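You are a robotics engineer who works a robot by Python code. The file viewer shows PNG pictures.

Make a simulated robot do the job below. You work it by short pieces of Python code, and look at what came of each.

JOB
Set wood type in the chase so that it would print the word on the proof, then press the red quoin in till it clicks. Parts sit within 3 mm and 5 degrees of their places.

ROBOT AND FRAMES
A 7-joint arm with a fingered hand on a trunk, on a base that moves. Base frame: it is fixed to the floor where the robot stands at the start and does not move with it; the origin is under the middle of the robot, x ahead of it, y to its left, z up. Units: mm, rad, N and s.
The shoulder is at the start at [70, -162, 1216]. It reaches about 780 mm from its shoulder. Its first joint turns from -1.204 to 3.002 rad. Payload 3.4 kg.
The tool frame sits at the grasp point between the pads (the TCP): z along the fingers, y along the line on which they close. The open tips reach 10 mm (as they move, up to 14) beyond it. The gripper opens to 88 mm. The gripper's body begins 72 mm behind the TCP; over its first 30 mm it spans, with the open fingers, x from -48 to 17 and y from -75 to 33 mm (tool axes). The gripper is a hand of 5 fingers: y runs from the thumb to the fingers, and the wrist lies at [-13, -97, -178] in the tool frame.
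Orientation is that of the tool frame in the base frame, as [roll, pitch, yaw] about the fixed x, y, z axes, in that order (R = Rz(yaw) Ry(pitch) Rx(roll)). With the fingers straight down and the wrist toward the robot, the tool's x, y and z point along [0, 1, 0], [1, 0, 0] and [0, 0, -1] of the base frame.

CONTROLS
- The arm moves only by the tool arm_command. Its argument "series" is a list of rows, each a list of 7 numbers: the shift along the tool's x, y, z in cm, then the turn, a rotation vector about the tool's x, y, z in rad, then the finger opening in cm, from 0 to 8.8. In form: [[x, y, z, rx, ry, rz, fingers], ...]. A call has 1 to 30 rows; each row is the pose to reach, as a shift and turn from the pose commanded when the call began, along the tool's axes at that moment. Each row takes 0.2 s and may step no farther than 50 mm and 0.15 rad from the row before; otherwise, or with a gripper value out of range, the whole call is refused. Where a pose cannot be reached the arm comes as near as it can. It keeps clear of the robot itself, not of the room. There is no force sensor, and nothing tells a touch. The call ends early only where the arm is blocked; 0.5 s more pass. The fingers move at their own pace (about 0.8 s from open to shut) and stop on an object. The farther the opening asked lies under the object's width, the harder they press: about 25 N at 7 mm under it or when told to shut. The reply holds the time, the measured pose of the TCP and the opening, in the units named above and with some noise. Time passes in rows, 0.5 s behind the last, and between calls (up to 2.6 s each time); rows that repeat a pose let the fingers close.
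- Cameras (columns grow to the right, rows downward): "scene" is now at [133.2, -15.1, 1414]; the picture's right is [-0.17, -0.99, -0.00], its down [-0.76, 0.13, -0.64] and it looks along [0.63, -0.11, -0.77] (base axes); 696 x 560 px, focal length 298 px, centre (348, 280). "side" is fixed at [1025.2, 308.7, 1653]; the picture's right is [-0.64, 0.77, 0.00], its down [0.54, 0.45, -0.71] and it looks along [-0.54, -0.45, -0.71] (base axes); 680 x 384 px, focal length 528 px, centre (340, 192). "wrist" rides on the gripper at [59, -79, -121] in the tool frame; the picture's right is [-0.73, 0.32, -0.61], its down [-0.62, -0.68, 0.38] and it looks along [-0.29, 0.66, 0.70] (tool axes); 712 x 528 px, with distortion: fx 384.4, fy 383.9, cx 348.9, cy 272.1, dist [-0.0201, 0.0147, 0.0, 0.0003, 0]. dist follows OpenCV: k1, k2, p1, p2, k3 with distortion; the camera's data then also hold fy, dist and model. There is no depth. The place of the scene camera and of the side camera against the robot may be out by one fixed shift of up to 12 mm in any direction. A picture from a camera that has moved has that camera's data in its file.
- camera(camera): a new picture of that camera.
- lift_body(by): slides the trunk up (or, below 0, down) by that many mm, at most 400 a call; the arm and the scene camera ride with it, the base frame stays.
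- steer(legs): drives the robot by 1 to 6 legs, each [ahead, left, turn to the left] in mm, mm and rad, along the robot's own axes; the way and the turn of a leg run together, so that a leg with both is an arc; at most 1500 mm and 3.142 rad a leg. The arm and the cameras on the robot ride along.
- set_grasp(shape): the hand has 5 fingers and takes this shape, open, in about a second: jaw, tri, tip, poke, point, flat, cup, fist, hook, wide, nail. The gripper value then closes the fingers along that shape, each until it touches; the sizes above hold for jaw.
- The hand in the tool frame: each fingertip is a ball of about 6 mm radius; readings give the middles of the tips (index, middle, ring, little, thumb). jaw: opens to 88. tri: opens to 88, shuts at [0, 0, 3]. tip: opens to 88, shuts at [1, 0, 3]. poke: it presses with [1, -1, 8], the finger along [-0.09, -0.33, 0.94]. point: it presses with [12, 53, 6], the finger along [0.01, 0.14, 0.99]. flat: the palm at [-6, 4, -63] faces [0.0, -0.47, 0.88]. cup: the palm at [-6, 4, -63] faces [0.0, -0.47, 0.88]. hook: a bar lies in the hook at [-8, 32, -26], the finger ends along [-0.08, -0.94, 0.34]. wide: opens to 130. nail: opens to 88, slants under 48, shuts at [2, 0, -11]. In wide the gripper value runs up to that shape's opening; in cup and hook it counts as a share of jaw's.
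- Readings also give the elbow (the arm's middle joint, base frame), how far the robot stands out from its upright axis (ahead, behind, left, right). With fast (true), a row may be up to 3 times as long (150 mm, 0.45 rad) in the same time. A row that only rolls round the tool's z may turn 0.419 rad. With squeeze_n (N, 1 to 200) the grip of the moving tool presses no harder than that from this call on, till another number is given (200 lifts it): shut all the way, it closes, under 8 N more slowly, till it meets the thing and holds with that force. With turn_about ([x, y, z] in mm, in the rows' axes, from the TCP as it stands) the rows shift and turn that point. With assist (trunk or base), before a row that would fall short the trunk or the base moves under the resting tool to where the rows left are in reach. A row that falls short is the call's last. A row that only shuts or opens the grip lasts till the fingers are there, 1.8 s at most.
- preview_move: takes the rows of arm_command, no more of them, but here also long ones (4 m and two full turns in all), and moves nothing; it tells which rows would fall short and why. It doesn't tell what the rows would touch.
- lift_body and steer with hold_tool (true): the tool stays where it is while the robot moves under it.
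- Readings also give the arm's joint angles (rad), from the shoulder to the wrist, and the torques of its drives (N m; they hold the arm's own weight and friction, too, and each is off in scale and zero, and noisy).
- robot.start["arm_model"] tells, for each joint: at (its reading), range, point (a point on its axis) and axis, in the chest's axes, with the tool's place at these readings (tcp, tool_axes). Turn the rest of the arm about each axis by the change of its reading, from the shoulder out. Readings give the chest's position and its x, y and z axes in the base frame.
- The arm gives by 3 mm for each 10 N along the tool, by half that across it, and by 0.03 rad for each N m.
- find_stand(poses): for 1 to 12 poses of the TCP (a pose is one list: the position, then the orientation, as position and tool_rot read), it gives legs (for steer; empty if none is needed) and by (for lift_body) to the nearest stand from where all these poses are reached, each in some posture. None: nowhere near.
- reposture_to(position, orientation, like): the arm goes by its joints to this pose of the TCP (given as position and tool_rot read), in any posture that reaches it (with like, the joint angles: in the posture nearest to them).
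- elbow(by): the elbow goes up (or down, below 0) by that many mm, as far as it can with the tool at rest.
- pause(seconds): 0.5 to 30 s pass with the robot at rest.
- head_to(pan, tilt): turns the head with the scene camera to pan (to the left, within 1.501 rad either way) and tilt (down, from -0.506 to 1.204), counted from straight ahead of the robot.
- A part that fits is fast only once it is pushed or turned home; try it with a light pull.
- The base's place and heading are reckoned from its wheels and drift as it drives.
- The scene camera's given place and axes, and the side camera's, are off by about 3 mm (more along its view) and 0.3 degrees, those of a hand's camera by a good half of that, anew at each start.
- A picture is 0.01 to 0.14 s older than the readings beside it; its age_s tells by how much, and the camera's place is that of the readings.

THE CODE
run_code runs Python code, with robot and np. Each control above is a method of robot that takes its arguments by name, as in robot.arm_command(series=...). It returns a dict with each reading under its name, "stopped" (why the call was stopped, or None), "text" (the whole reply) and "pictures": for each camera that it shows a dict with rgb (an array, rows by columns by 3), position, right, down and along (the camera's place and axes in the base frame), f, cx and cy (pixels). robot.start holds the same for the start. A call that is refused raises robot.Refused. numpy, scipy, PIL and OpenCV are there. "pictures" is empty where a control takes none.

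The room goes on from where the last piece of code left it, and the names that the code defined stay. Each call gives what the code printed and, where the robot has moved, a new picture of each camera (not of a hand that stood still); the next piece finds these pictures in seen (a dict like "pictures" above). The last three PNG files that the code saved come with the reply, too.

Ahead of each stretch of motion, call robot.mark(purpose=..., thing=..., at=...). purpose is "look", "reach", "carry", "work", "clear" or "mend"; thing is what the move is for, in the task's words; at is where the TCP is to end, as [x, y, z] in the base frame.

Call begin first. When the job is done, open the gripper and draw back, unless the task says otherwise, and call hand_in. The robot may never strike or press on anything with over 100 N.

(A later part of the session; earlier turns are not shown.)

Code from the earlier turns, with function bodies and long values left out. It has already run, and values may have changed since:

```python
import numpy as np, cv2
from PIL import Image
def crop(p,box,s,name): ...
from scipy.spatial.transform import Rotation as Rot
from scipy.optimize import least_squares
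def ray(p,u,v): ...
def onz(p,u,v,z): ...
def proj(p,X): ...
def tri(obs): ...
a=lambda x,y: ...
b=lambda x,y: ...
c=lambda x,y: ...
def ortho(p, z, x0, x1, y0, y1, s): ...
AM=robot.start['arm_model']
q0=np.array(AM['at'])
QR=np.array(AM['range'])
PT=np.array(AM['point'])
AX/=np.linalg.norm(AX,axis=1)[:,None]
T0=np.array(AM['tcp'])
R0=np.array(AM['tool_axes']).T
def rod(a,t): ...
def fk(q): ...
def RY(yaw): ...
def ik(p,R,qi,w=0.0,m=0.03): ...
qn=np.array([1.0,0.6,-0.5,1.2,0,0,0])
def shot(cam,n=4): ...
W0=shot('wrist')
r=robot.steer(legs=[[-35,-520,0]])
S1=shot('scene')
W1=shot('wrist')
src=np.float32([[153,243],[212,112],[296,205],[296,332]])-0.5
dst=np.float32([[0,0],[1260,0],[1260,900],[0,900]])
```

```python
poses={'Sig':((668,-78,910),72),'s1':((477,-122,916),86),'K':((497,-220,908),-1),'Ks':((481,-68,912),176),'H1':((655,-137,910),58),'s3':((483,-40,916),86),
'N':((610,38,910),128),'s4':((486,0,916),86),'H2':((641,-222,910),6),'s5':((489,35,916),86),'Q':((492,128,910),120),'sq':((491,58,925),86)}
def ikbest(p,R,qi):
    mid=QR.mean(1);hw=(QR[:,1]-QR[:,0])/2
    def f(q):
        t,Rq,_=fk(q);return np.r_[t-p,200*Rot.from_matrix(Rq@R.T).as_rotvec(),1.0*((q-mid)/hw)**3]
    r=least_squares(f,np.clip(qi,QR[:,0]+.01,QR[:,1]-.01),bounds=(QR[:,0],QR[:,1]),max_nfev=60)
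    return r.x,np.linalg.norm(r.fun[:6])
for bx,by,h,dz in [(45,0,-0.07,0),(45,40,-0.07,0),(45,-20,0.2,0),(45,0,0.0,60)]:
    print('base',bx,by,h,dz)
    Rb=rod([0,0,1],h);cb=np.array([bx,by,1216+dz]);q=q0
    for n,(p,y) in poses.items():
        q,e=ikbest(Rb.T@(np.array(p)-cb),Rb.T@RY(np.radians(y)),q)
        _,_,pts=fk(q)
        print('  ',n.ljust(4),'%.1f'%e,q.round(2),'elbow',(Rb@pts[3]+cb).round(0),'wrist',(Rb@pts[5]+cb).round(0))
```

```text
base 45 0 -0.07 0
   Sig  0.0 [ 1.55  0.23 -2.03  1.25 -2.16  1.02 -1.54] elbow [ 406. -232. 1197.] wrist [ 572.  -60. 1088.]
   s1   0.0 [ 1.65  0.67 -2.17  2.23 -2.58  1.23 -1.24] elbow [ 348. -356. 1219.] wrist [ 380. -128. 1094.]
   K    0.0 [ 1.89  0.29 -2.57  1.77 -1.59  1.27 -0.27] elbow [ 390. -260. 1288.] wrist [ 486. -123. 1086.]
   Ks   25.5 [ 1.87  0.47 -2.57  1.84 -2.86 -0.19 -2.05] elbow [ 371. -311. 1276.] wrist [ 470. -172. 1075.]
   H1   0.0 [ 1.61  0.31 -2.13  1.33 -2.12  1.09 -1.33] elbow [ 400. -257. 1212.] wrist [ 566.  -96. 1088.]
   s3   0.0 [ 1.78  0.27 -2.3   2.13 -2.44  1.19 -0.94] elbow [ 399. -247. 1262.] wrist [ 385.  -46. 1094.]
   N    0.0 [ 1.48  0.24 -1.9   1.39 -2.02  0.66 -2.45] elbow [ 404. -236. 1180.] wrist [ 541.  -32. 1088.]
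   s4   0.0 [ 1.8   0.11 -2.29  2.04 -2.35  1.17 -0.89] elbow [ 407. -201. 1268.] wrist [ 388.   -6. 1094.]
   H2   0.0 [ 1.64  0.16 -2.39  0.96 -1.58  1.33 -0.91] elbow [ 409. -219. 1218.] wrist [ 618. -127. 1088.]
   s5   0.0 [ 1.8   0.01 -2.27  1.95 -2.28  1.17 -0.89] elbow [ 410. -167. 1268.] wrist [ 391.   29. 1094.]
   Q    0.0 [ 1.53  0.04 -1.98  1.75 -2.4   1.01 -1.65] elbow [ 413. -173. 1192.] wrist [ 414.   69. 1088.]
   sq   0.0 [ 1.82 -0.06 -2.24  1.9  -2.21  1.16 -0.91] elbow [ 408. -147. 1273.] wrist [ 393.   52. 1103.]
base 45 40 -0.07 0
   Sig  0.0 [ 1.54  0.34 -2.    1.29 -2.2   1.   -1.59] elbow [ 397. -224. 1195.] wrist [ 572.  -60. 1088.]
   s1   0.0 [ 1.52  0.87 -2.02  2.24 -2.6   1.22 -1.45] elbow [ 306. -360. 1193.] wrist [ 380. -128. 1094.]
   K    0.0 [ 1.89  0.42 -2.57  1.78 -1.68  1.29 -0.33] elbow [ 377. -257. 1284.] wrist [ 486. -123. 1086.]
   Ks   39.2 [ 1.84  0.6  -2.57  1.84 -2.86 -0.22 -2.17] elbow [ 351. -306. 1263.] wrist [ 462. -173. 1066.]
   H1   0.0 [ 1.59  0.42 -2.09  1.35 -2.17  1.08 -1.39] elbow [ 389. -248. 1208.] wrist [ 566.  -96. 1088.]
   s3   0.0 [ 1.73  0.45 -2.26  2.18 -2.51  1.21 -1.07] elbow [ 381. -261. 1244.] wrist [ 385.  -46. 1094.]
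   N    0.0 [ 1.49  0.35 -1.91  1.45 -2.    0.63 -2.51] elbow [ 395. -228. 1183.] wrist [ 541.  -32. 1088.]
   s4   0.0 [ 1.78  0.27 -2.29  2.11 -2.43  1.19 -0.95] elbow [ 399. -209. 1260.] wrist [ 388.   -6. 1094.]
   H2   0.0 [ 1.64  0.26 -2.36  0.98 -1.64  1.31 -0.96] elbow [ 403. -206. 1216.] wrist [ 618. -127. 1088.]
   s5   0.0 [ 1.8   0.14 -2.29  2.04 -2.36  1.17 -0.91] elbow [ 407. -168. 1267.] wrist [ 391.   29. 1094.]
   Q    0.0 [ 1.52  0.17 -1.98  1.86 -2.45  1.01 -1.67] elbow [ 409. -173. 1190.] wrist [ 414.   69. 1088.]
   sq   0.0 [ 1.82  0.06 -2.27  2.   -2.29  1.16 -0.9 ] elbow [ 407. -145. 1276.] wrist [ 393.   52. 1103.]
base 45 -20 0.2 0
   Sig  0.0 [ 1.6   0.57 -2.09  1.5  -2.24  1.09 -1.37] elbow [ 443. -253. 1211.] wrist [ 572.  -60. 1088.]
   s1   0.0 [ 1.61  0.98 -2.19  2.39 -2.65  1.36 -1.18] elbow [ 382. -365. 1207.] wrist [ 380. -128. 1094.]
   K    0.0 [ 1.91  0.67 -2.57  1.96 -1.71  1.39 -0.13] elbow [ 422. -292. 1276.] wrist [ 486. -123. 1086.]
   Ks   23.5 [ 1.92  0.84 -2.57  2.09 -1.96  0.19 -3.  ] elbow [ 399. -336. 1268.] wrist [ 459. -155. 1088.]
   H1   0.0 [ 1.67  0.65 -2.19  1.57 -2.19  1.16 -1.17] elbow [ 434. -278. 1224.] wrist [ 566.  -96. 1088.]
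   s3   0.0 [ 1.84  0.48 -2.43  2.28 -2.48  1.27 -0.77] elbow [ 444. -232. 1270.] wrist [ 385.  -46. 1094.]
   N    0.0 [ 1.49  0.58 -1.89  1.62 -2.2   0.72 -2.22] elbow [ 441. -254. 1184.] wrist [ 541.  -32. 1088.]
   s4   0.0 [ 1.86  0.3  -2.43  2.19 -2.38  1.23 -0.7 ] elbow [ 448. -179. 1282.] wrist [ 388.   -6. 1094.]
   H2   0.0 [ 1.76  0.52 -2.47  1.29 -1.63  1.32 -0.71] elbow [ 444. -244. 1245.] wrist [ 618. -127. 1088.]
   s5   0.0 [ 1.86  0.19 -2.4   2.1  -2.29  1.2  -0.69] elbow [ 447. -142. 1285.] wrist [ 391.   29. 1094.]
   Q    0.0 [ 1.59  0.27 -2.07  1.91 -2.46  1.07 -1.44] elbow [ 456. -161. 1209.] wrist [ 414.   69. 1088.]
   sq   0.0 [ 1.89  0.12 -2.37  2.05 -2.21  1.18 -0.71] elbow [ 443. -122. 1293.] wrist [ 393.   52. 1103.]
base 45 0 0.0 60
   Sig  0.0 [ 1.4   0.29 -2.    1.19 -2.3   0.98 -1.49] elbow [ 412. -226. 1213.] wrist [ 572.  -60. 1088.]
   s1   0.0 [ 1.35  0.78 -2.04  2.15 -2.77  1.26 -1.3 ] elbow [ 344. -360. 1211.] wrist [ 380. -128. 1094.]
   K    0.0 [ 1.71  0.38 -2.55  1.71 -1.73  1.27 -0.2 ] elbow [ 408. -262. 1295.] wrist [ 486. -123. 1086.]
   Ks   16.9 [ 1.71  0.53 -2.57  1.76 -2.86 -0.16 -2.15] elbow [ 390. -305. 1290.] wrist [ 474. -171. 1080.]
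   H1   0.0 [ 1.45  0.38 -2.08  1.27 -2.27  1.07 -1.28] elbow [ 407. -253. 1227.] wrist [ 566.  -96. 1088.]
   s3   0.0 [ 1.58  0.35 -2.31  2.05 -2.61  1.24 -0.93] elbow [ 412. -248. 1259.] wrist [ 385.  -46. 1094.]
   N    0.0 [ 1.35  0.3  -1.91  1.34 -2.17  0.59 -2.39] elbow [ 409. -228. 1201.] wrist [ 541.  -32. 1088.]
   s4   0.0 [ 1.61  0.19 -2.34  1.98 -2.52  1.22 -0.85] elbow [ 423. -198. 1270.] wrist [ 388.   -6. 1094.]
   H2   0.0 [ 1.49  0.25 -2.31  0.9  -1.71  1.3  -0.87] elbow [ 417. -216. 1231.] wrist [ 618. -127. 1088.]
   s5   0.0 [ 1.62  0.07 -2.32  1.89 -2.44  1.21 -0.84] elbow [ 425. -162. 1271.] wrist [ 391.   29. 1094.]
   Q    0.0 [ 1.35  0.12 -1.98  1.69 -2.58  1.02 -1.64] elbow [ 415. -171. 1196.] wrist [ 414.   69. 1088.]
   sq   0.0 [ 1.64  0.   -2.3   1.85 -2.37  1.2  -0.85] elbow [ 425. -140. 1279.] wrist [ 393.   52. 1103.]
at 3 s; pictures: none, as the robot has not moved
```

```python
def sols(p,R,q3s,seed):
    out=[]
    for q3 in q3s:
        res=[]
        for s5,s6,s7 in ((-2.3,1,-1.3),(0.8,-1,1.8),(-1,0.6,-2.8),(2.5,0.5,-1),(-0.5,-0.6,1)):
            def f(x):
                q=np.r_[x[:2],q3,x[2:]];t,Rq,_=fk(q);return np.r_[t-p,200*Rot.from_matrix(Rq@R.T).as_rotvec()]
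            x0=np.array([0.3-0.65*q3,0.5,1.6,s5,s6,s7])
            r=least_squares(f,x0,method='lm',max_nfev=200)
            if np.linalg.norm(r.fun)<.5:
                q=np.r_[r.x[:2],q3,r.x[2:]];q=(q+np.pi)%(2*np.pi)-np.pi
                if q[3]>0 and q[5]>0 and abs(q[1])<1.57: res.append(q);break
        if res: out.append(res[0])
    return out
bx,by,h,dz=45,-20,-0.07,0
Rb=rod([0,0,1],h);cb=np.array([bx,by,1216+dz])
for p,y in [((497,-220,908),0),((490,-170,960),45),((490,-140,960),90),((485,-100,960),120),((485,-80,960),150),((481,-68,912),176)]:
    print(p,y)
    for q in sols(Rb.T@(np.array(p)-cb),Rb.T@RY(np.radians(y)),np.arange(-2.55,-0.3,0.3),0):
        ok=np.all((q>QR[:,0])&(q<QR[:,1]))
        print('   ',q.round(2),'ok' if ok else '--',(Rb@fk(q)[2][3]+cb).round(0))
```

```text
(497, -220, 908) 0
    [ 1.89  0.24 -2.55  1.77 -1.57  1.27 -0.25] ok [ 395. -264. 1288.]
    [ 1.71  0.42 -2.25  1.77 -1.76  1.56 -0.28] -- [ 386. -312. 1240.]
    [ 1.51  0.53 -1.95  1.77 -1.93  1.79 -0.34] -- [ 373. -337. 1189.]
    [ 1.29  0.57 -1.65  1.77 -2.11  1.99 -0.44] -- [ 357. -347. 1139.]
    [ 1.08  0.56 -1.35  1.77 -2.33  2.16 -0.59] -- [ 340. -342. 1090.]
    [ 0.87  0.49 -1.05  1.77 -2.63  2.3  -0.82] -- [ 320. -324. 1042.]
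    [ 0.67  0.35 -0.75  1.77 -3.05  2.38 -1.17] -- [ 299. -286.  997.]
    [ 0.52  0.13 -0.45  1.77  2.72  2.33 -1.6 ] -- [ 277. -225.  961.]
(490, -170, 960) 45
    [ 2.1   0.24 -2.55  2.14 -1.99  1.14 -0.51] ok [ 374. -263. 1348.]
    [ 1.88  0.47 -2.25  2.14 -2.08  1.45 -0.67] -- [ 372. -324. 1285.]
    [ 1.64  0.59 -1.95  2.13 -2.19  1.69 -0.82] -- [ 364. -354. 1223.]
    [ 1.39  0.64 -1.65  2.13 -2.32  1.88 -0.98] -- [ 352. -365. 1165.]
    [ 1.13  0.62 -1.35  2.13 -2.49  2.04 -1.16] -- [ 336. -360. 1108.]
    [ 0.88  0.54 -1.05  2.13 -2.72  2.17 -1.42] -- [ 317. -339. 1051.]
    [ 0.65  0.38 -0.75  2.13 -3.06  2.25 -1.79] -- [ 292. -294.  995.]
    [ 0.45  0.09 -0.45  2.13  2.76  2.19 -2.28] -- [ 261. -213.  950.]
(490, -140, 960) 90
    [ 2.08  0.45 -2.55  2.24 -2.5   0.9  -1.  ] ok [ 355. -323. 1334.]
    [ 1.86  0.65 -2.25  2.24 -2.44  1.1  -1.29] ok [ 345. -372. 1274.]
    [ 1.62  0.76 -1.95  2.24 -2.44  1.26 -1.5 ] ok [ 332. -395. 1218.]
    [ 1.37  0.8  -1.65  2.24 -2.46  1.39 -1.66] ok [ 319. -403. 1167.]
    [ 1.12  0.79 -1.35  2.24 -2.51  1.52 -1.83] -- [ 306. -399. 1118.]
    [ 0.87  0.72 -1.05  2.24 -2.58  1.64 -2.01] -- [ 290. -383. 1066.]
    [ 0.64  0.57 -0.75  2.24 -2.7   1.77 -2.25] -- [ 271. -348. 1011.]
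    [ 0.44  0.31 -0.45  2.24 -2.91  1.9  -2.61] -- [ 248. -277.  957.]
(485, -100, 960) 120
    [ 2.07  0.46 -2.55  2.19 -2.65  0.57 -1.35] ok [ 354. -328. 1332.]
    [ 1.86  0.66 -2.25  2.19 -2.42  0.74 -1.76] ok [ 343. -375. 1273.]
    [ 1.63  0.76 -1.95  2.19 -2.35  0.91 -2.  ] ok [ 331. -397. 1219.]
    [ 1.38  0.81 -1.65  2.19 -2.33  1.06 -2.17] ok [ 319. -404. 1170.]
    [ 1.13  0.79 -1.35  2.19 -2.33  1.2  -2.32] ok [ 306. -401. 1122.]
    [ 0.89  0.72 -1.05  2.19 -2.36  1.36 -2.48] ok [ 292. -386. 1072.]
    [ 0.67  0.58 -0.75  2.19 -2.43  1.54 -2.68] -- [ 275. -352. 1017.]
    [ 0.48  0.33 -0.45  2.19 -2.58  1.74 -2.96] -- [ 255. -285.  964.]
(485, -80, 960) 150
    [ 2.06  0.46 -2.55  2.02 -2.16  0.13 -2.28] ok [ 356. -327. 1328.]
    [ 1.86  0.64 -2.25  2.02 -1.85  0.4  -2.73] ok [ 346. -371. 1274.]
    [ 1.64  0.74 -1.95  2.02 -1.85  0.62 -2.86] ok [ 335. -392. 1223.]
    [ 1.41  0.78 -1.65  2.02 -1.88  0.81 -2.95] ok [ 325. -399. 1175.]
    [ 1.17  0.77 -1.35  2.02 -1.92  0.99 -3.03] -- [ 314. -396. 1128.]
    [ 0.94  0.7  -1.05  2.02 -1.98  1.19 -3.12] -- [ 302. -381. 1080.]
    [ 0.73  0.57 -0.75  2.02 -2.07  1.41  3.05] -- [ 289. -349. 1029.]
    [ 0.56  0.34 -0.45  2.02 -2.22  1.68  2.88] -- [ 275. -289.  979.]
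(481, -68, 912) 176
    [ 1.89  0.38 -2.55  1.78 -0.13  0.26  1.59] ok [ 382. -304. 1287.]
    [ 1.72  0.54 -2.25  1.78 -0.97  0.41  2.28] ok [ 368. -346. 1240.]
    [ 1.52  0.64 -1.95  1.78 -1.29  0.61  2.48] ok [ 354. -367. 1193.]
    [ 1.31  0.68 -1.65  1.78 -1.47  0.81  2.53] ok [ 339. -375. 1147.]
    [ 1.09  0.67 -1.35  1.78 -1.6   1.01  2.54] ok [ 324. -372. 1102.]
    [ 0.88  0.6  -1.05  1.78 -1.73  1.22  2.52] ok [ 309. -356. 1057.]
    [ 0.69  0.47 -0.75  1.78 -1.88  1.45  2.46] -- [ 292. -323. 1011.]
    [ 0.54  0.27 -0.45  1.78 -2.08  1.72  2.35] -- [ 276. -268.  971.]
at 3 s; pictures: none, as the robot has not moved
```

```python
for bx,by,h,dz in [(45,-20,-0.07,120),(45,-80,-0.07,0),(45,-80,-0.07,60),(45,-80,-0.07,120),(45,-120,-0.07,60),(45,-80,0.2,60),(45,-80,0.2,120),(45,-20,0.3,150)]:
    Rb=rod([0,0,1],h);cb=np.array([bx,by,1216+dz]);q=q0;s=''
    for n,(p,y) in poses.items():
        q,e=ikbest(Rb.T@(np.array(p)-cb),Rb.T@RY(np.radians(y)),q if n!='Ks' else np.array([1.8,.4,-2.5,1.8,-2.7,-.2,-2]))
        s+=' %s %.0f/%.2f'%(n,e,np.min(np.minimum(q-QR[:,0],QR[:,1]-q)))
        if n=='Ks': qk=q
    print(bx,by,h,dz,s,qk.round(2))
print('flipped')
for bx,by,h,dz in [(45,-20,-0.07,0),(45,-20,-0.07,50),(45,20,-0.07,50),(20,-20,-0.07,0)]:
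    Rb=rod([0,0,1],h);cb=np.array([bx,by,1216+dz]);q=np.array([1.5,.3,-2,1.3,1,-1,1.6]);s=''
    for n,(p,y) in poses.items():
        q,e=ikbest(Rb.T@(np.array(p)-cb),Rb.T@RY(np.radians(y)),q)
        s+=' %s %.0f/%.2f'%(n,e,np.min(np.minimum(q-QR[:,0],QR[:,1]-q)))
        if n=='Ks': qk=q
    print(bx,by,h,dz,s,qk.round(2))
```

```text
45 -20 -0.07 120  Sig 0/0.46 s1 0/0.00 K 0/0.08 Ks 3/0.00 H1 0/0.42 s3 0/0.17 N 0/0.47 s4 0/0.21 H2 1/0.15 s5 0/0.21 Q 0/0.20 sq 0/0.20 [ 1.55  0.3  -2.57  1.51 -2.86 -0.23 -2.1 ]
45 -80 -0.07 0  Sig 0/0.35 s1 0/0.22 K 0/0.04 Ks 1/0.00 H1 0/0.30 s3 0/0.24 N 0/0.41 s4 0/0.23 H2 0/0.02 s5 0/0.19 Q 0/0.20 sq 0/0.14 [ 1.91  0.17 -2.57  1.75 -2.86 -0.2  -1.8 ]
45 -80 -0.07 60  Sig 0/0.36 s1 0/0.18 K 0/0.05 Ks 0/0.00 H1 0/0.31 s3 0/0.21 N 0/0.37 s4 0/0.20 H2 0/0.02 s5 0/0.19 Q 0/0.19 sq 0/0.14 [ 1.73  0.16 -2.57  1.63 -2.82 -0.17 -1.93]
45 -80 -0.07 120  Sig 0/0.26 s1 0/0.12 K 0/0.08 Ks 0/0.00 H1 0/0.39 s3 0/0.20 N 0/0.29 s4 0/0.20 H2 8/0.11 s5 0/0.19 Q 0/0.17 sq 0/0.16 [ 1.55  0.13 -2.57  1.47 -2.75 -0.18 -2.07]
45 -120 -0.07 60  Sig 0/0.23 s1 0/0.20 K 0/0.07 Ks 0/0.00 H1 0/0.28 s3 0/0.20 N 0/0.23 s4 0/0.18 H2 0/0.00 s5 0/0.10 Q 0/0.07 sq 0/0.05 [ 1.73  0.03 -2.57  1.58 -2.65 -0.15 -1.99]
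45 -80 0.2 60  Sig 0/0.36 s1 0/0.08 K 0/0.00 Ks 3/0.00 H1 0/0.28 s3 0/0.13 N 0/0.58 s4 0/0.17 H2 0/0.10 s5 0/0.20 Q 0/0.35 sq 0/0.21 [ 1.74  0.57 -2.57  1.86 -1.86  0.02 -3.  ]
45 -80 0.2 120  Sig 0/0.43 s1 0/0.02 K 0/0.05 Ks 0/0.04 H1 0/0.33 s3 0/0.15 N 0/0.49 s4 0/0.17 H2 0/0.12 s5 0/0.19 Q 0/0.21 sq 0/0.19 [ 1.55  0.53 -2.53  1.68 -2.43 -0.04 -2.51]
45 -20 0.3 150  Sig 0/0.34 s1 17/0.00 K 0/0.14 Ks 0/0.03 H1 0/0.39 s3 0/0.00 N 0/0.36 s4 0/0.11 H2 0/0.19 s5 0/0.11 Q 0/0.02 sq 0/0.16 [ 1.46  0.8  -2.53  1.66 -2.56 -0.12 -2.55]
flipped
45 -20 -0.07 0  Sig 0/0.31 s1 0/0.15 K 0/0.01 Ks 0/0.71 H1 0/0.26 s3 0/0.18 N 0/0.62 s4 0/0.19 H2 0/0.06 s5 0/0.19 Q 0/0.34 sq 0/0.20 [ 1.46  0.66 -1.86  1.78  1.79 -0.67 -0.64]
45 -20 -0.07 50  Sig 0/0.33 s1 0/0.13 K 0/0.05 Ks 0/0.39 H1 0/0.28 s3 0/0.14 N 0/0.59 s4 0/0.15 H2 0/0.06 s5 0/0.15 Q 0/0.33 sq 0/0.16 [ 1.55  0.54 -2.18  1.69 -1.09  0.41  2.28]
45 20 -0.07 50  Sig 0/0.35 s1 0/0.17 K 0/0.06 Ks 0/0.51 H1 0/0.30 s3 0/0.13 N 0/0.60 s4 0/0.14 H2 0/0.09 s5 0/0.15 Q 0/0.34 sq 0/0.16 [ 1.47  0.68 -2.06  1.69 -1.13  0.53  2.2 ]
20 -20 -0.07 0  Sig 0/0.34 s1 0/0.20 K 0/0.03 Ks 0/0.53 H1 0/0.28 s3 0/0.21 N 0/0.57 s4 0/0.21 H2 0/0.01 s5 0/0.21 Q 0/0.37 sq 0/0.22 [ 1.58  0.57 -2.03  1.66  2.05 -0.59 -0.83]
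at 3 s; pictures: none, as the robot has not moved
```

```python
def ikm(p,R,qi):
    def f(q):
        t,Rq,_=fk(q);m=np.minimum(q-QR[:,0],QR[:,1]-q)
        return np.r_[t-p,200*Rot.from_matrix(Rq@R.T).as_rotvec(),2.0*np.exp(-m/0.25)]
    r=least_squares(f,np.clip(qi,QR[:,0]+.01,QR[:,1]-.01),bounds=(QR[:,0],QR[:,1]),max_nfev=60)
    return r.x,np.linalg.norm(r.fun[:6])
for bx,by,h,dz in [(45,0,0,0),(45,50,0,0),(45,100,0,0),(45,50,0,60),(45,100,0,60),(60,100,0,60),(45,50,0.15,60),(45,100,0.15,60),(45,150,0,60)]:
    Rb=rod([0,0,1],h);cb=np.array([bx,by,1216+dz]);q=np.array([1.5,.3,-2,1.3,1,-1,1.6]);s=''
    for n,(p,y) in poses.items():
        q,e=ikm(Rb.T@(np.array(p)-cb),Rb.T@RY(np.radians(y)),q if n!='Ks' else np.array([1.46,.66,-1.86,1.78,1.79,-.67,-.64]))
        s+=' %s %.0f/%.2f'%(n,e,np.min(np.minimum(q-QR[:,0],QR[:,1]-q)))
        if n=='K': qk=q
        if n=='H2': qh=q
    print(bx,by,h,dz,s,qk.round(2),qh.round(2))
```

```text
45 0 0 0  Sig 0/0.40 s1 0/0.19 K 0/0.05 Ks 0/0.67 H1 0/0.32 s3 0/0.20 N 0/0.71 s4 0/0.22 H2 0/0.09 s5 0/0.24 Q 0/0.42 sq 0/0.26 [ 1.86  0.45 -2.5   1.83  1.47 -1.36  2.9 ] [ 1.68  0.27 -2.4   1.07  1.54 -1.32  2.29]
45 50 0 0  Sig 0/0.43 s1 0/0.23 K 0/0.03 Ks 0/0.66 H1 0/0.35 s3 0/0.19 N 0/0.72 s4 0/0.20 H2 0/0.11 s5 0/0.22 Q 0/0.43 sq 0/0.24 [ 1.86  0.61 -2.5   1.83  1.36 -1.38  2.81] [ 1.67  0.39 -2.37  1.07  1.47 -1.3   2.22]
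45 100 0 0  Sig 0/0.46 s1 0/0.26 K 0/0.03 Ks 0/0.61 H1 0/0.39 s3 0/0.22 N 0/0.73 s4 0/0.20 H2 0/0.14 s5 0/0.20 Q 0/0.44 sq 0/0.22 [ 1.86  0.76 -2.5   1.81  1.27 -1.39  2.69] [ 1.65  0.49 -2.34  1.04  1.41 -1.27  2.13]
45 50 0 60  Sig 0/0.48 s1 0/0.28 K 0/0.06 Ks 0/0.72 H1 0/0.40 s3 0/0.19 N 0/0.77 s4 0/0.18 H2 0/0.16 s5 0/0.19 Q 0/0.43 sq 0/0.20 [ 1.66  0.59 -2.45  1.72  1.26 -1.35  2.84] [ 1.49  0.35 -2.3   0.91  1.39 -1.25  2.21]
45 100 0 60  Sig 0/0.52 s1 0/0.38 K 0/0.07 Ks 0/0.67 H1 0/0.45 s3 0/0.24 N 0/0.79 s4 0/0.20 H2 0/0.20 s5 0/0.19 Q 0/0.45 sq 0/0.19 [ 1.65  0.73 -2.43  1.69  1.17 -1.34  2.73] [ 1.46  0.44 -2.26  0.87  1.34 -1.21  2.12]
60 100 0 60  Sig 0/0.49 s1 0/0.33 K 0/0.06 Ks 0/0.69 H1 0/0.42 s3 0/0.20 N 0/0.79 s4 0/0.17 H2 0/0.19 s5 0/0.16 Q 0/0.42 sq 0/0.16 [ 1.66  0.76 -2.44  1.76  1.15 -1.35  2.77] [ 1.5   0.49 -2.28  1.01  1.31 -1.22  2.2 ]
45 50 0.15 60  Sig 0/0.45 s1 0/0.27 K 0/0.03 Ks 0/0.71 H1 0/0.37 s3 0/0.14 N 0/0.76 s4 0/0.12 H2 0/0.16 s5 0/0.13 Q 0/0.39 sq 0/0.15 [ 1.67  0.82 -2.46  1.82  1.19 -1.38  2.88] [ 1.53  0.59 -2.32  1.1   1.34 -1.25  2.31]
45 100 0.15 60  Sig 0/0.50 s1 0/0.31 K 0/0.04 Ks 0/0.70 H1 0/0.43 s3 0/0.21 N 0/0.80 s4 0/0.15 H2 0/0.20 s5 0/0.14 Q 0/0.41 sq 0/0.14 [ 1.66  0.97 -2.44  1.79  1.1  -1.37  2.75] [ 1.5   0.69 -2.27  1.06  1.28 -1.22  2.21]
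45 150 0 60  Sig 0/0.58 s1 0/0.44 K 0/0.10 Ks 0/0.60 H1 0/0.51 s3 0/0.33 N 0/0.82 s4 0/0.26 H2 0/0.25 s5 0/0.22 Q 0/0.49 sq 0/0.21 [ 1.63  0.86 -2.39  1.64  1.1  -1.32  2.59] [ 1.42  0.51 -2.19  0.77  1.3  -1.17  1.99]
at 3 s; pictures: none, as the robot has not moved
```

```python
robot.mark(purpose='reach',thing='wood type Σ',at=[284,245,1222])
r=robot.steer(legs=[[82,633,0]])
print(r['text'])
r=robot.set_grasp(shape='tri')
print(r['text'])
S2=shot('scene');W2=shot('wrist');D2=shot('side')
```

```text
clock: 7.0
position: [282.7, 239.4, 1221.1]
tool_rot: [-3.141, -0.004, 1.567]
width: 87.6
shape: jaw
fingertips: [[5.2, 49.0, 2.1], [-9.1, 49.9, 2.7], [-24.0, 50.3, 0.4], [-35.3, 47.9, -15.9], [-0.4, -50.2, 0.9]]
joint angles: [2.663, -0.058, -1.491, 2.056, -1.15, 1.41, -1.044]
joint torques: [4.76, 5.36, 2.56, -3.42, -0.48, 0.22, 0.0]
elbow: [253.2, -11.6, 1490.9]
trunk travel left (down, up): [-702.0, 238.0]
robot x, y, heading: [47.5, 103.1, -0.003]
stands out: [302.0, 261.0, 261.0, 261.0]
chest position: [44.2, 104.5, 1215.8]
chest axes: [[1.0, -0.0038, 0.0001], [0.0038, 1.0, 0.0013], [-0.0001, -0.0013, 1.0]]
head pan, tilt: [-0.173, 0.878]
clock: 7.9
position: [284.2, 240.4, 1222.2]
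tool_rot: [-3.141, -0.003, 1.567]
width: 86.1
shape: tri
fingertips: [[7.6, 49.0, 2.6], [-6.8, 50.4, 3.3], [-21.1, -6.3, -42.9], [-31.4, -7.7, -46.6], [-0.4, -50.2, 0.9]]
joint angles: [2.663, -0.058, -1.491, 2.056, -1.15, 1.41, -1.042]
joint torques: [4.82, 5.0, 2.53, -3.75, -0.45, 0.27, -0.03]
elbow: [253.2, -11.6, 1490.9]
trunk travel left (down, up): [-702.0, 238.0]
robot x, y, heading: [47.5, 103.2, -0.003]
stands out: [302.0, 261.0, 261.0, 261.0]
chest position: [45.0, 105.5, 1216.2]
chest axes: [[1.0, -0.0038, 0.0], [0.0038, 1.0, 0.0004], [0.0, -0.0004, 1.0]]
head pan, tilt: [-0.173, 0.878]
at 8 s; pictures: scene, wrist, side
```

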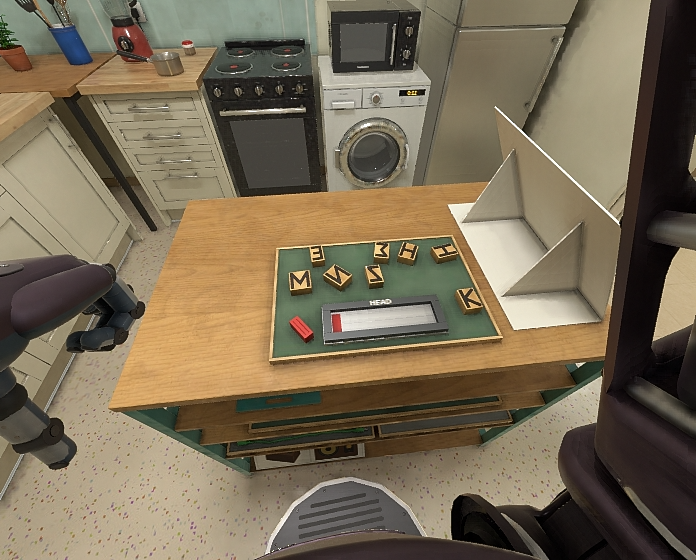

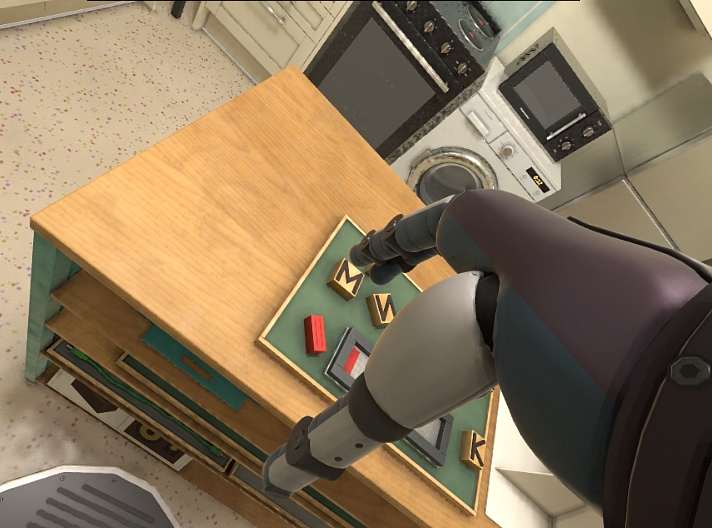

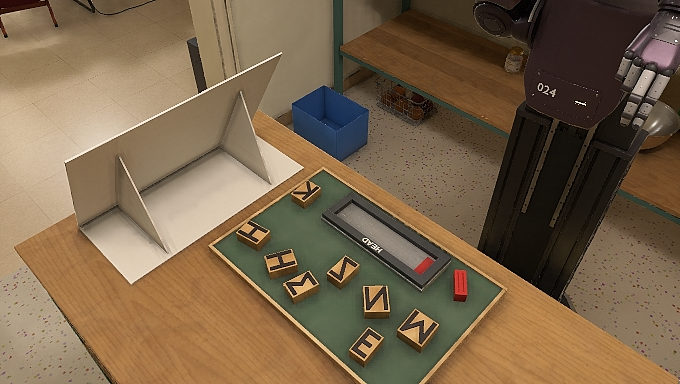

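```python
def grid(im,x0,x1,y0,y1,s,step=20):
    im=im.copy()
    for x in np.arange(np.ceil(x0/step)*step,x1,step):
        v=int(round((x1-x)*s));cv2.line(im,(0,v),(12,v),(255,255,0),1);cv2.putText(im,'%d'%x,(14,v+4),0,.4,(255,255,0),1)
    for y in np.arange(np.ceil(y0/step)*step,y1,step):
        u=int(round((y1-y)*s));cv2.line(im,(u,0),(u,12),(255,255,0),1);cv2.putText(im,'%d'%y,(u-14,24),0,.4,(255,255,0),1)
    return im
box=(400,760,-300,220,2.5)
Image.fromarray(grid(ortho(S2,914,*box),*box,40)).save('a.png')
Image.fromarray(grid(ortho(W2,914,*box),*box,40)).save('b.png')
Image.fromarray(grid(ortho(W0,914,*box),*box,40)).save('c.png')
```

```text
at 8 s; pictures: a.png, b.png, c.png
```

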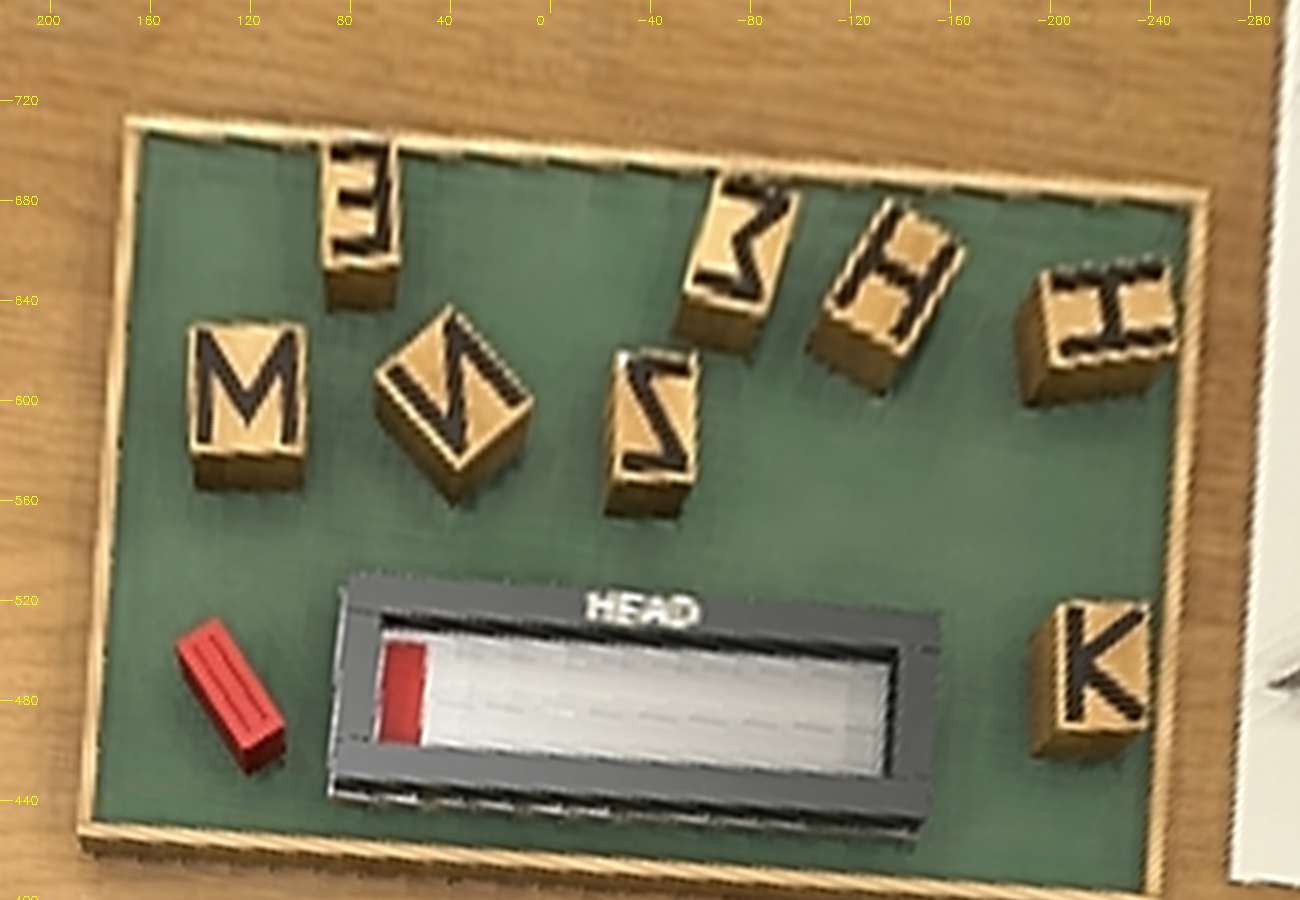

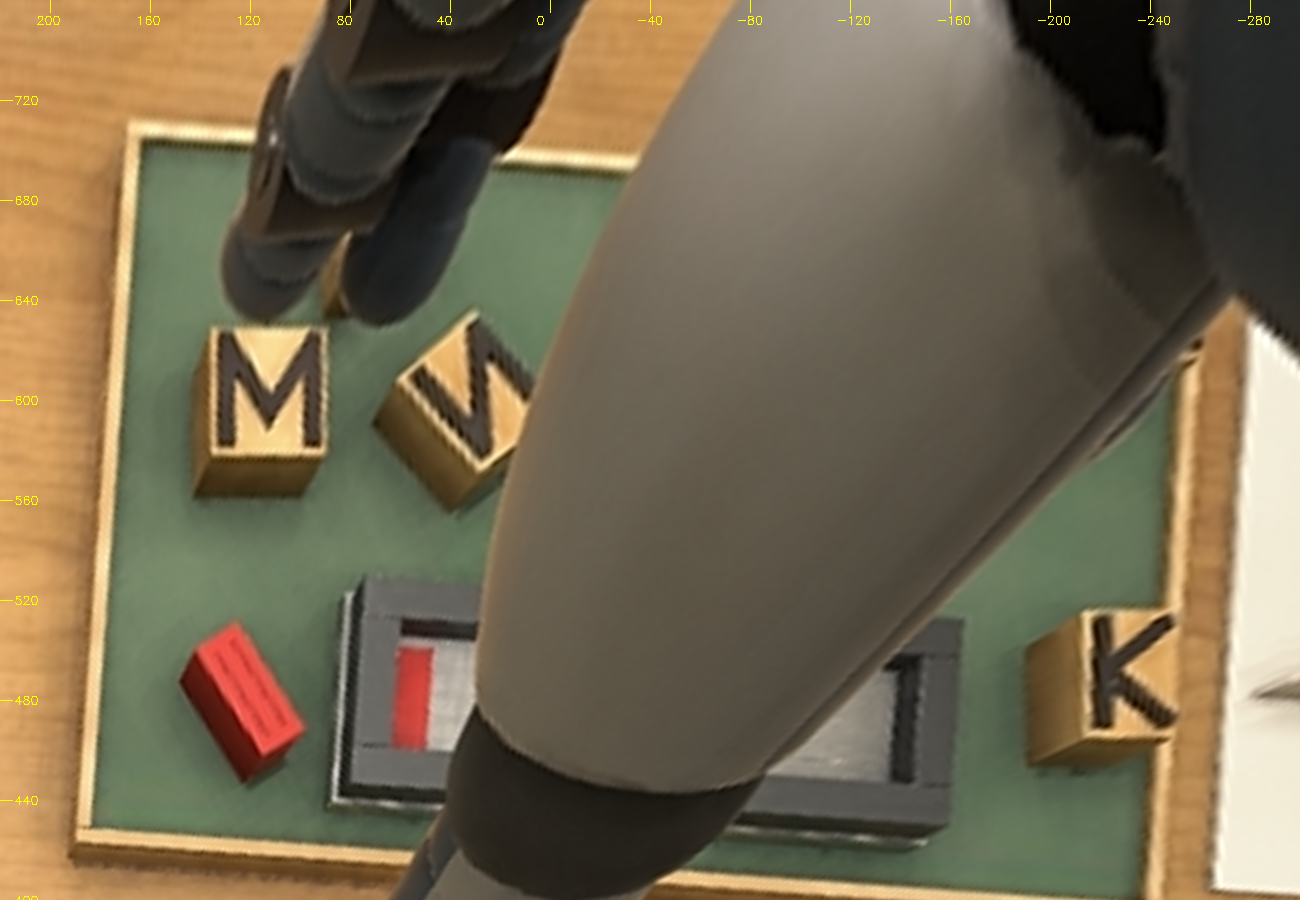

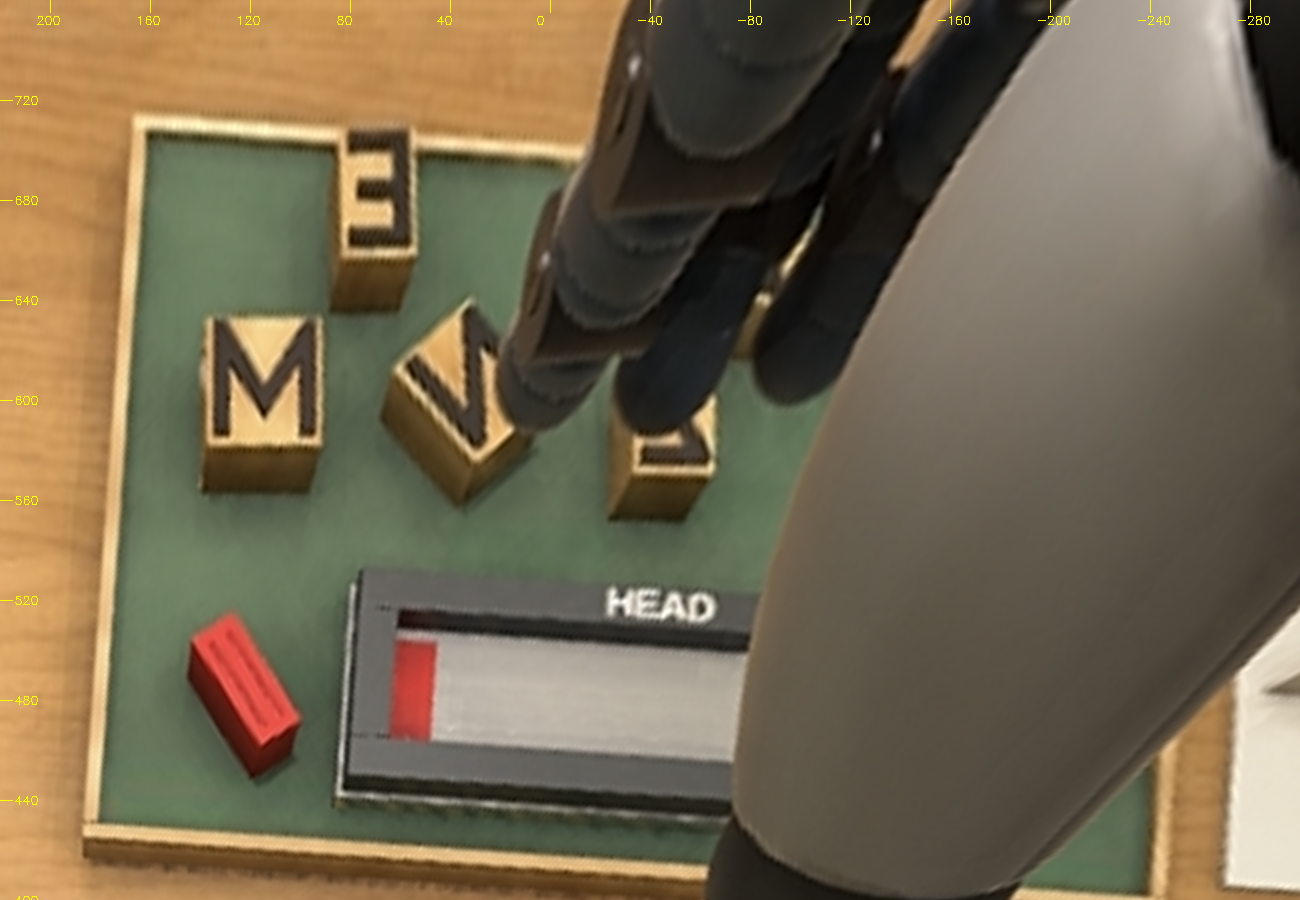

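```python
last=r
def chest(r): return np.array(r['chest position']),np.array(r['chest axes']).T
cb,Rb=chest(r)
qs=np.array(r['joint angles'])
tgt=np.array([475,10,1065.]);Rt=RY(np.radians(84))
qe,e=ikm(Rb.T@(tgt-cb),Rb.T@Rt,np.array([1.9,.5,-2.2,2,0.8,-1,2]))
print(qe,e)
for t in np.linspace(0,1,11):
    p,R,pts=fk(qs+(qe-qs)*t);print('%.1f'%t,(Rb@p+cb).round(0),'z',(Rb@R)[:,2].round(2),'elbow',(Rb@pts[3]+cb).round(0),'wrist',(Rb@pts[5]+cb).round(0))
def toolpose(r): return np.array(r['position'],float),Rot.from_euler('xyz',r['tool_rot']).as_matrix()
p,R=toolpose(r)
pc=R.T@(W2['position']-p);Rc=R.T@np.stack([W2['right'],W2['down'],W2['along']],1);print(pc,Rc)
def virt(p,R):
    w=dict(W2);w['position']=p+R@pc;M=R@Rc;w['right'],w['down'],w['along']=M.T;return w
print(proj(virt(tgt,Rt),[[455,-135,905],[500,-135,905],[515,65,905],[465,65,905],[665,-80,912],[497,-220,912]]))
```

```text
[ 2.275  0.604 -2.274  2.366  1.111 -1.14   1.937] 0.0332228887806245
0.0 [ 283.  240. 1223.] z [-0.  0. -1.] elbow [ 254.  -10. 1490.] wrist [ 187.  228. 1400.]
0.1 [ 256.  252. 1201.] z [-0.29  0.32 -0.9 ] elbow [ 267.  -31. 1485.] wrist [ 217.  212. 1396.]
0.2 [ 240.  272. 1202.] z [-0.37  0.64 -0.67] elbow [ 280.  -51. 1479.] wrist [ 247.  194. 1389.]
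0.3 [ 246.  292. 1217.] z [-0.21  0.89 -0.41] elbow [ 292.  -72. 1470.] wrist [ 275.  174. 1379.]
0.4 [ 277.  305. 1235.] z [ 0.12  0.96 -0.26] elbow [ 302.  -93. 1461.] wrist [ 300.  152. 1367.]
0.5 [ 329.  301. 1243.] z [ 0.46  0.84 -0.28] elbow [ 311. -114. 1449.] wrist [ 323.  130. 1351.]
0.6 [ 389.  277. 1234.] z [ 0.66  0.6  -0.45] elbow [ 318. -135. 1436.] wrist [ 342.  106. 1333.]
0.7 [ 444.  231. 1207.] z [ 0.66  0.33 -0.68] elbow [ 324. -155. 1423.] wrist [ 357.   81. 1313.]
0.8 [ 482.  168. 1165.] z [ 0.48  0.13 -0.87] elbow [ 327. -175. 1407.] wrist [ 368.   56. 1291.]
0.9 [ 494.   92. 1114.] z [ 0.23  0.03 -0.97] elbow [ 329. -195. 1391.] wrist [ 375.   32. 1267.]
1.0 [ 475.   10. 1065.] z [-0.  0. -1.] elbow [ 329. -214. 1375.] wrist [ 377.    8. 1243.]
[  58.171  -79.193 -123.579] [[-0.726 -0.623 -0.292]
 [ 0.322 -0.683  0.656]
 [-0.608  0.382  0.696]]
[[349.053 503.   ]
 [361.642 445.68 ]
 [156.712 315.359]
 [112.866 379.879]
 [362.056 268.309]
 [433.248 483.162]]
at 8 s; pictures: none, as the robot has not moved
```

```python
robot.mark(purpose='reach',thing='wood type Σ',at=[662,-85,905])
r=robot.reposture_to(position=[475,10,1065],orientation=[np.pi,0,float(np.radians(84))],like=[float(x) for x in qe])
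print(r['text'])
W3=shot('wrist');S3=shot('scene')
crop(W3,(0,120,520,528),3,'a.png')
```

```text
clock: 11.9
position: [475.6, 11.1, 1065.4]
tool_rot: [-3.138, 0.0, 1.469]
width: 86.1
shape: tri
fingertips: [[7.6, 49.0, 2.6], [-6.8, 50.4, 3.3], [-20.7, -5.7, -46.4], [-30.7, -7.7, -50.8], [-0.4, -50.2, 0.9]]
joint angles: [2.255, 0.618, -2.241, 2.365, 1.117, -1.166, 1.918]
joint torques: [9.36, -1.41, 3.86, -1.43, -0.51, -0.17, 0.02]
elbow: [329.2, -216.7, 1367.8]
trunk travel left (down, up): [-702.0, 238.0]
robot x, y, heading: [47.5, 103.2, -0.003]
stands out: [494.0, 261.0, 261.0, 397.0]
chest position: [45.8, 104.6, 1215.1]
chest axes: [[1.0, -0.0038, -0.0006], [0.0038, 1.0, 0.0014], [0.0006, -0.0014, 1.0]]
head pan, tilt: [-0.173, 0.878]
at 12 s; pictures: scene, wrist, side, a.png
```

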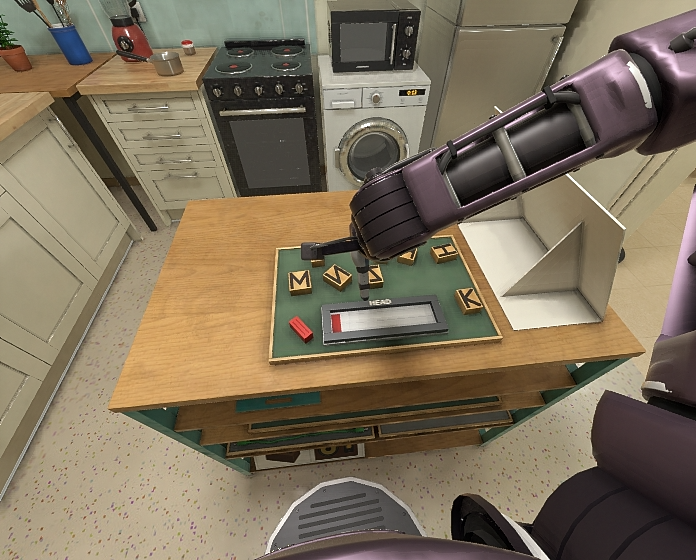

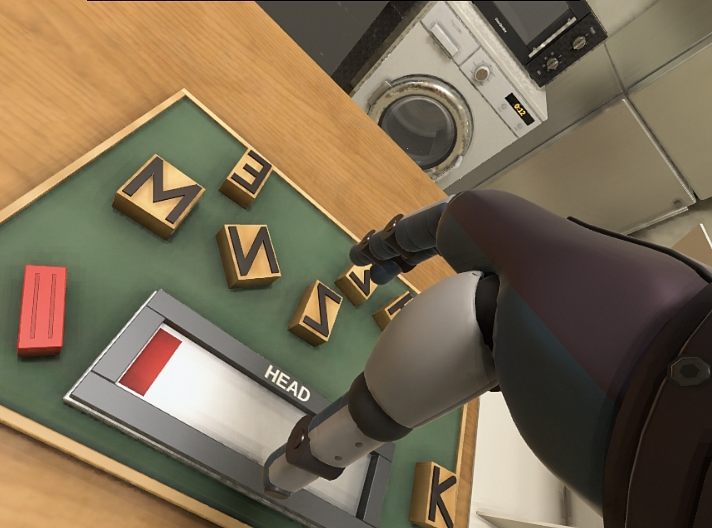

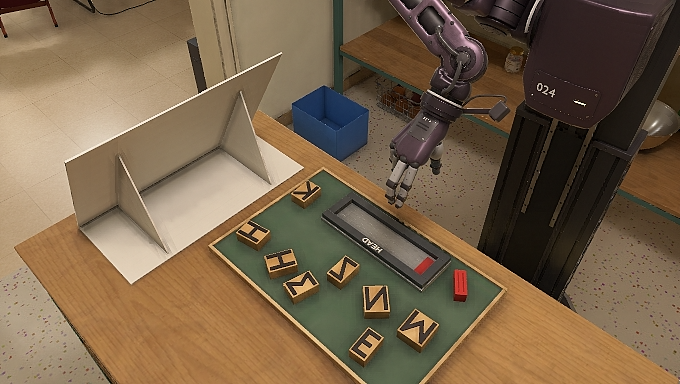

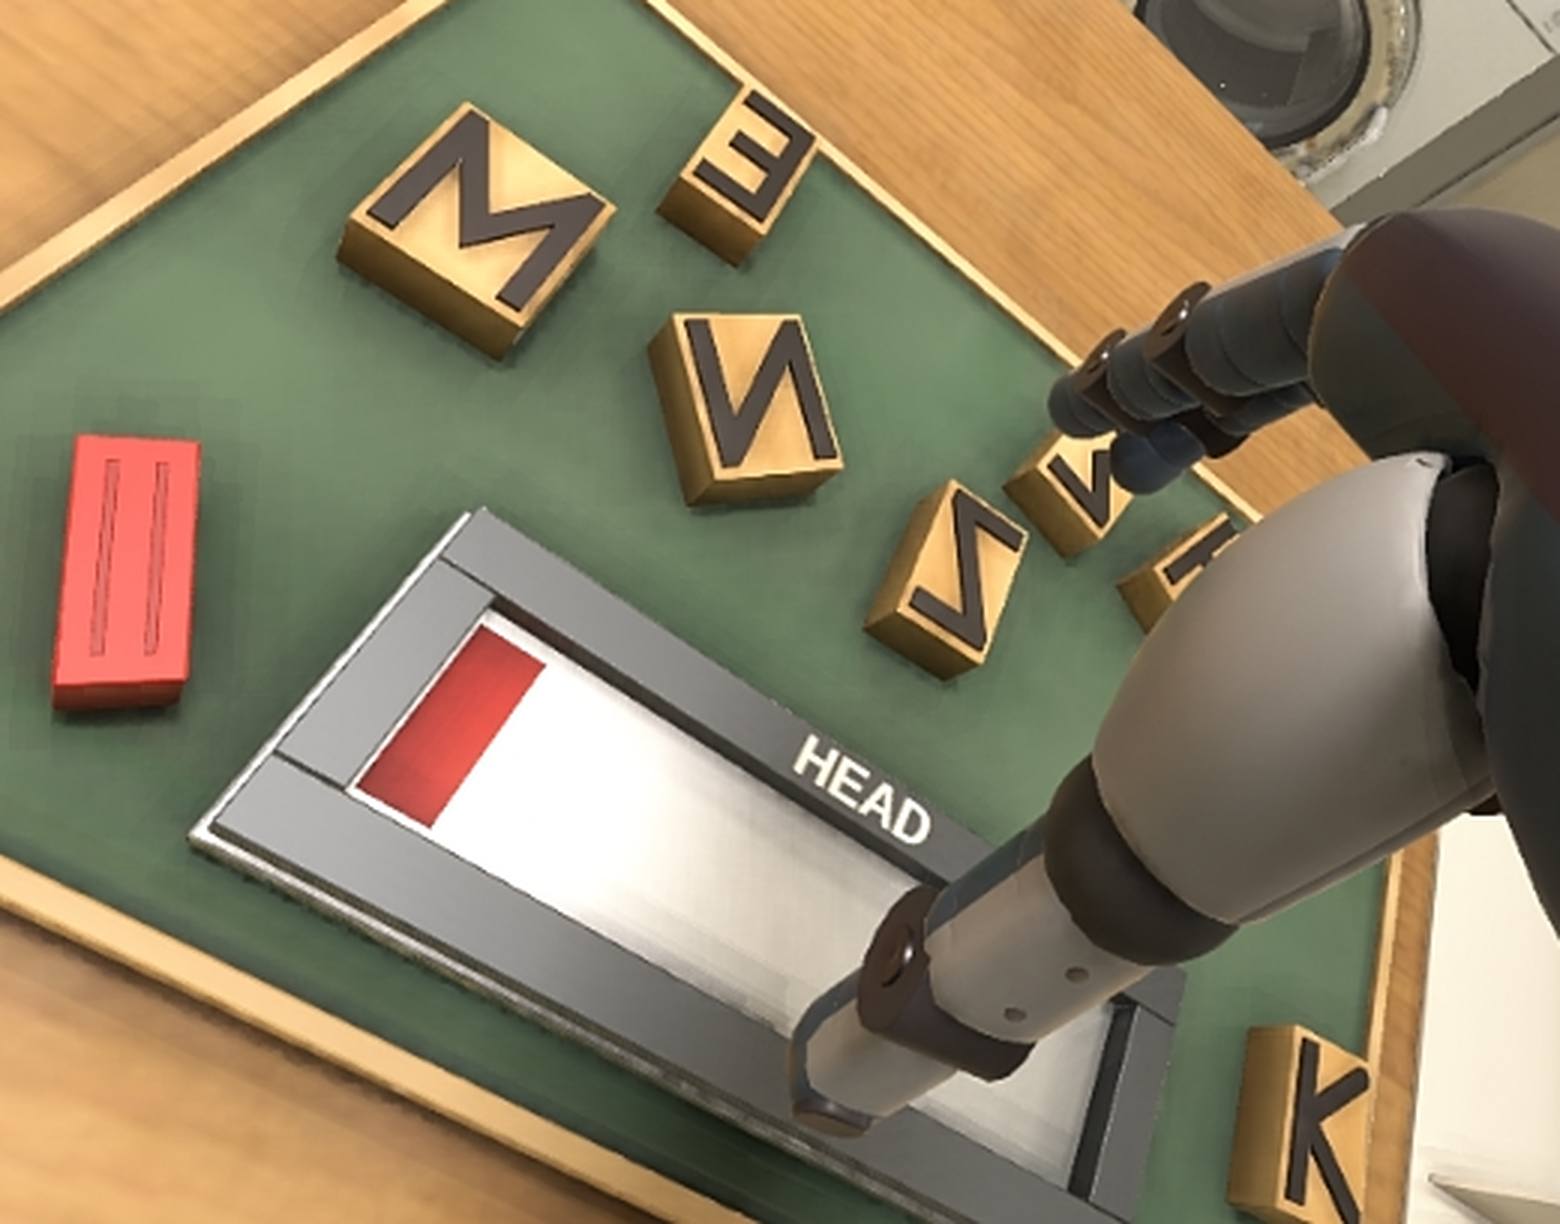

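```python
crop(W2,(290,245,500,480),6,'a.png')
crop(W3,(300,400,480,528),7,'b.png')
x=robot.camera(camera='wrist');print(x.keys())
for i in range(5):
    x=robot.camera(camera='wrist');print(x.get('position'),x.get('tool_rot'),x['pictures']['wrist']['position'],x['pictures']['wrist']['along'])
```

```text
dict_keys(['stopped', 'text', 'taken', 'pictures'])
None None [ 403.5   76.  1187.8] [ 0.623 -0.355 -0.697]
None None [ 403.5   76.  1187.8] [ 0.623 -0.355 -0.697]
None None [ 403.5   76.  1187.8] [ 0.623 -0.355 -0.697]
None None [ 403.5   76.  1187.8] [ 0.623 -0.355 -0.697]
None None [ 403.5   76.  1187.8] [ 0.623 -0.355 -0.697]
at 12 s; pictures: a.png, b.png
```

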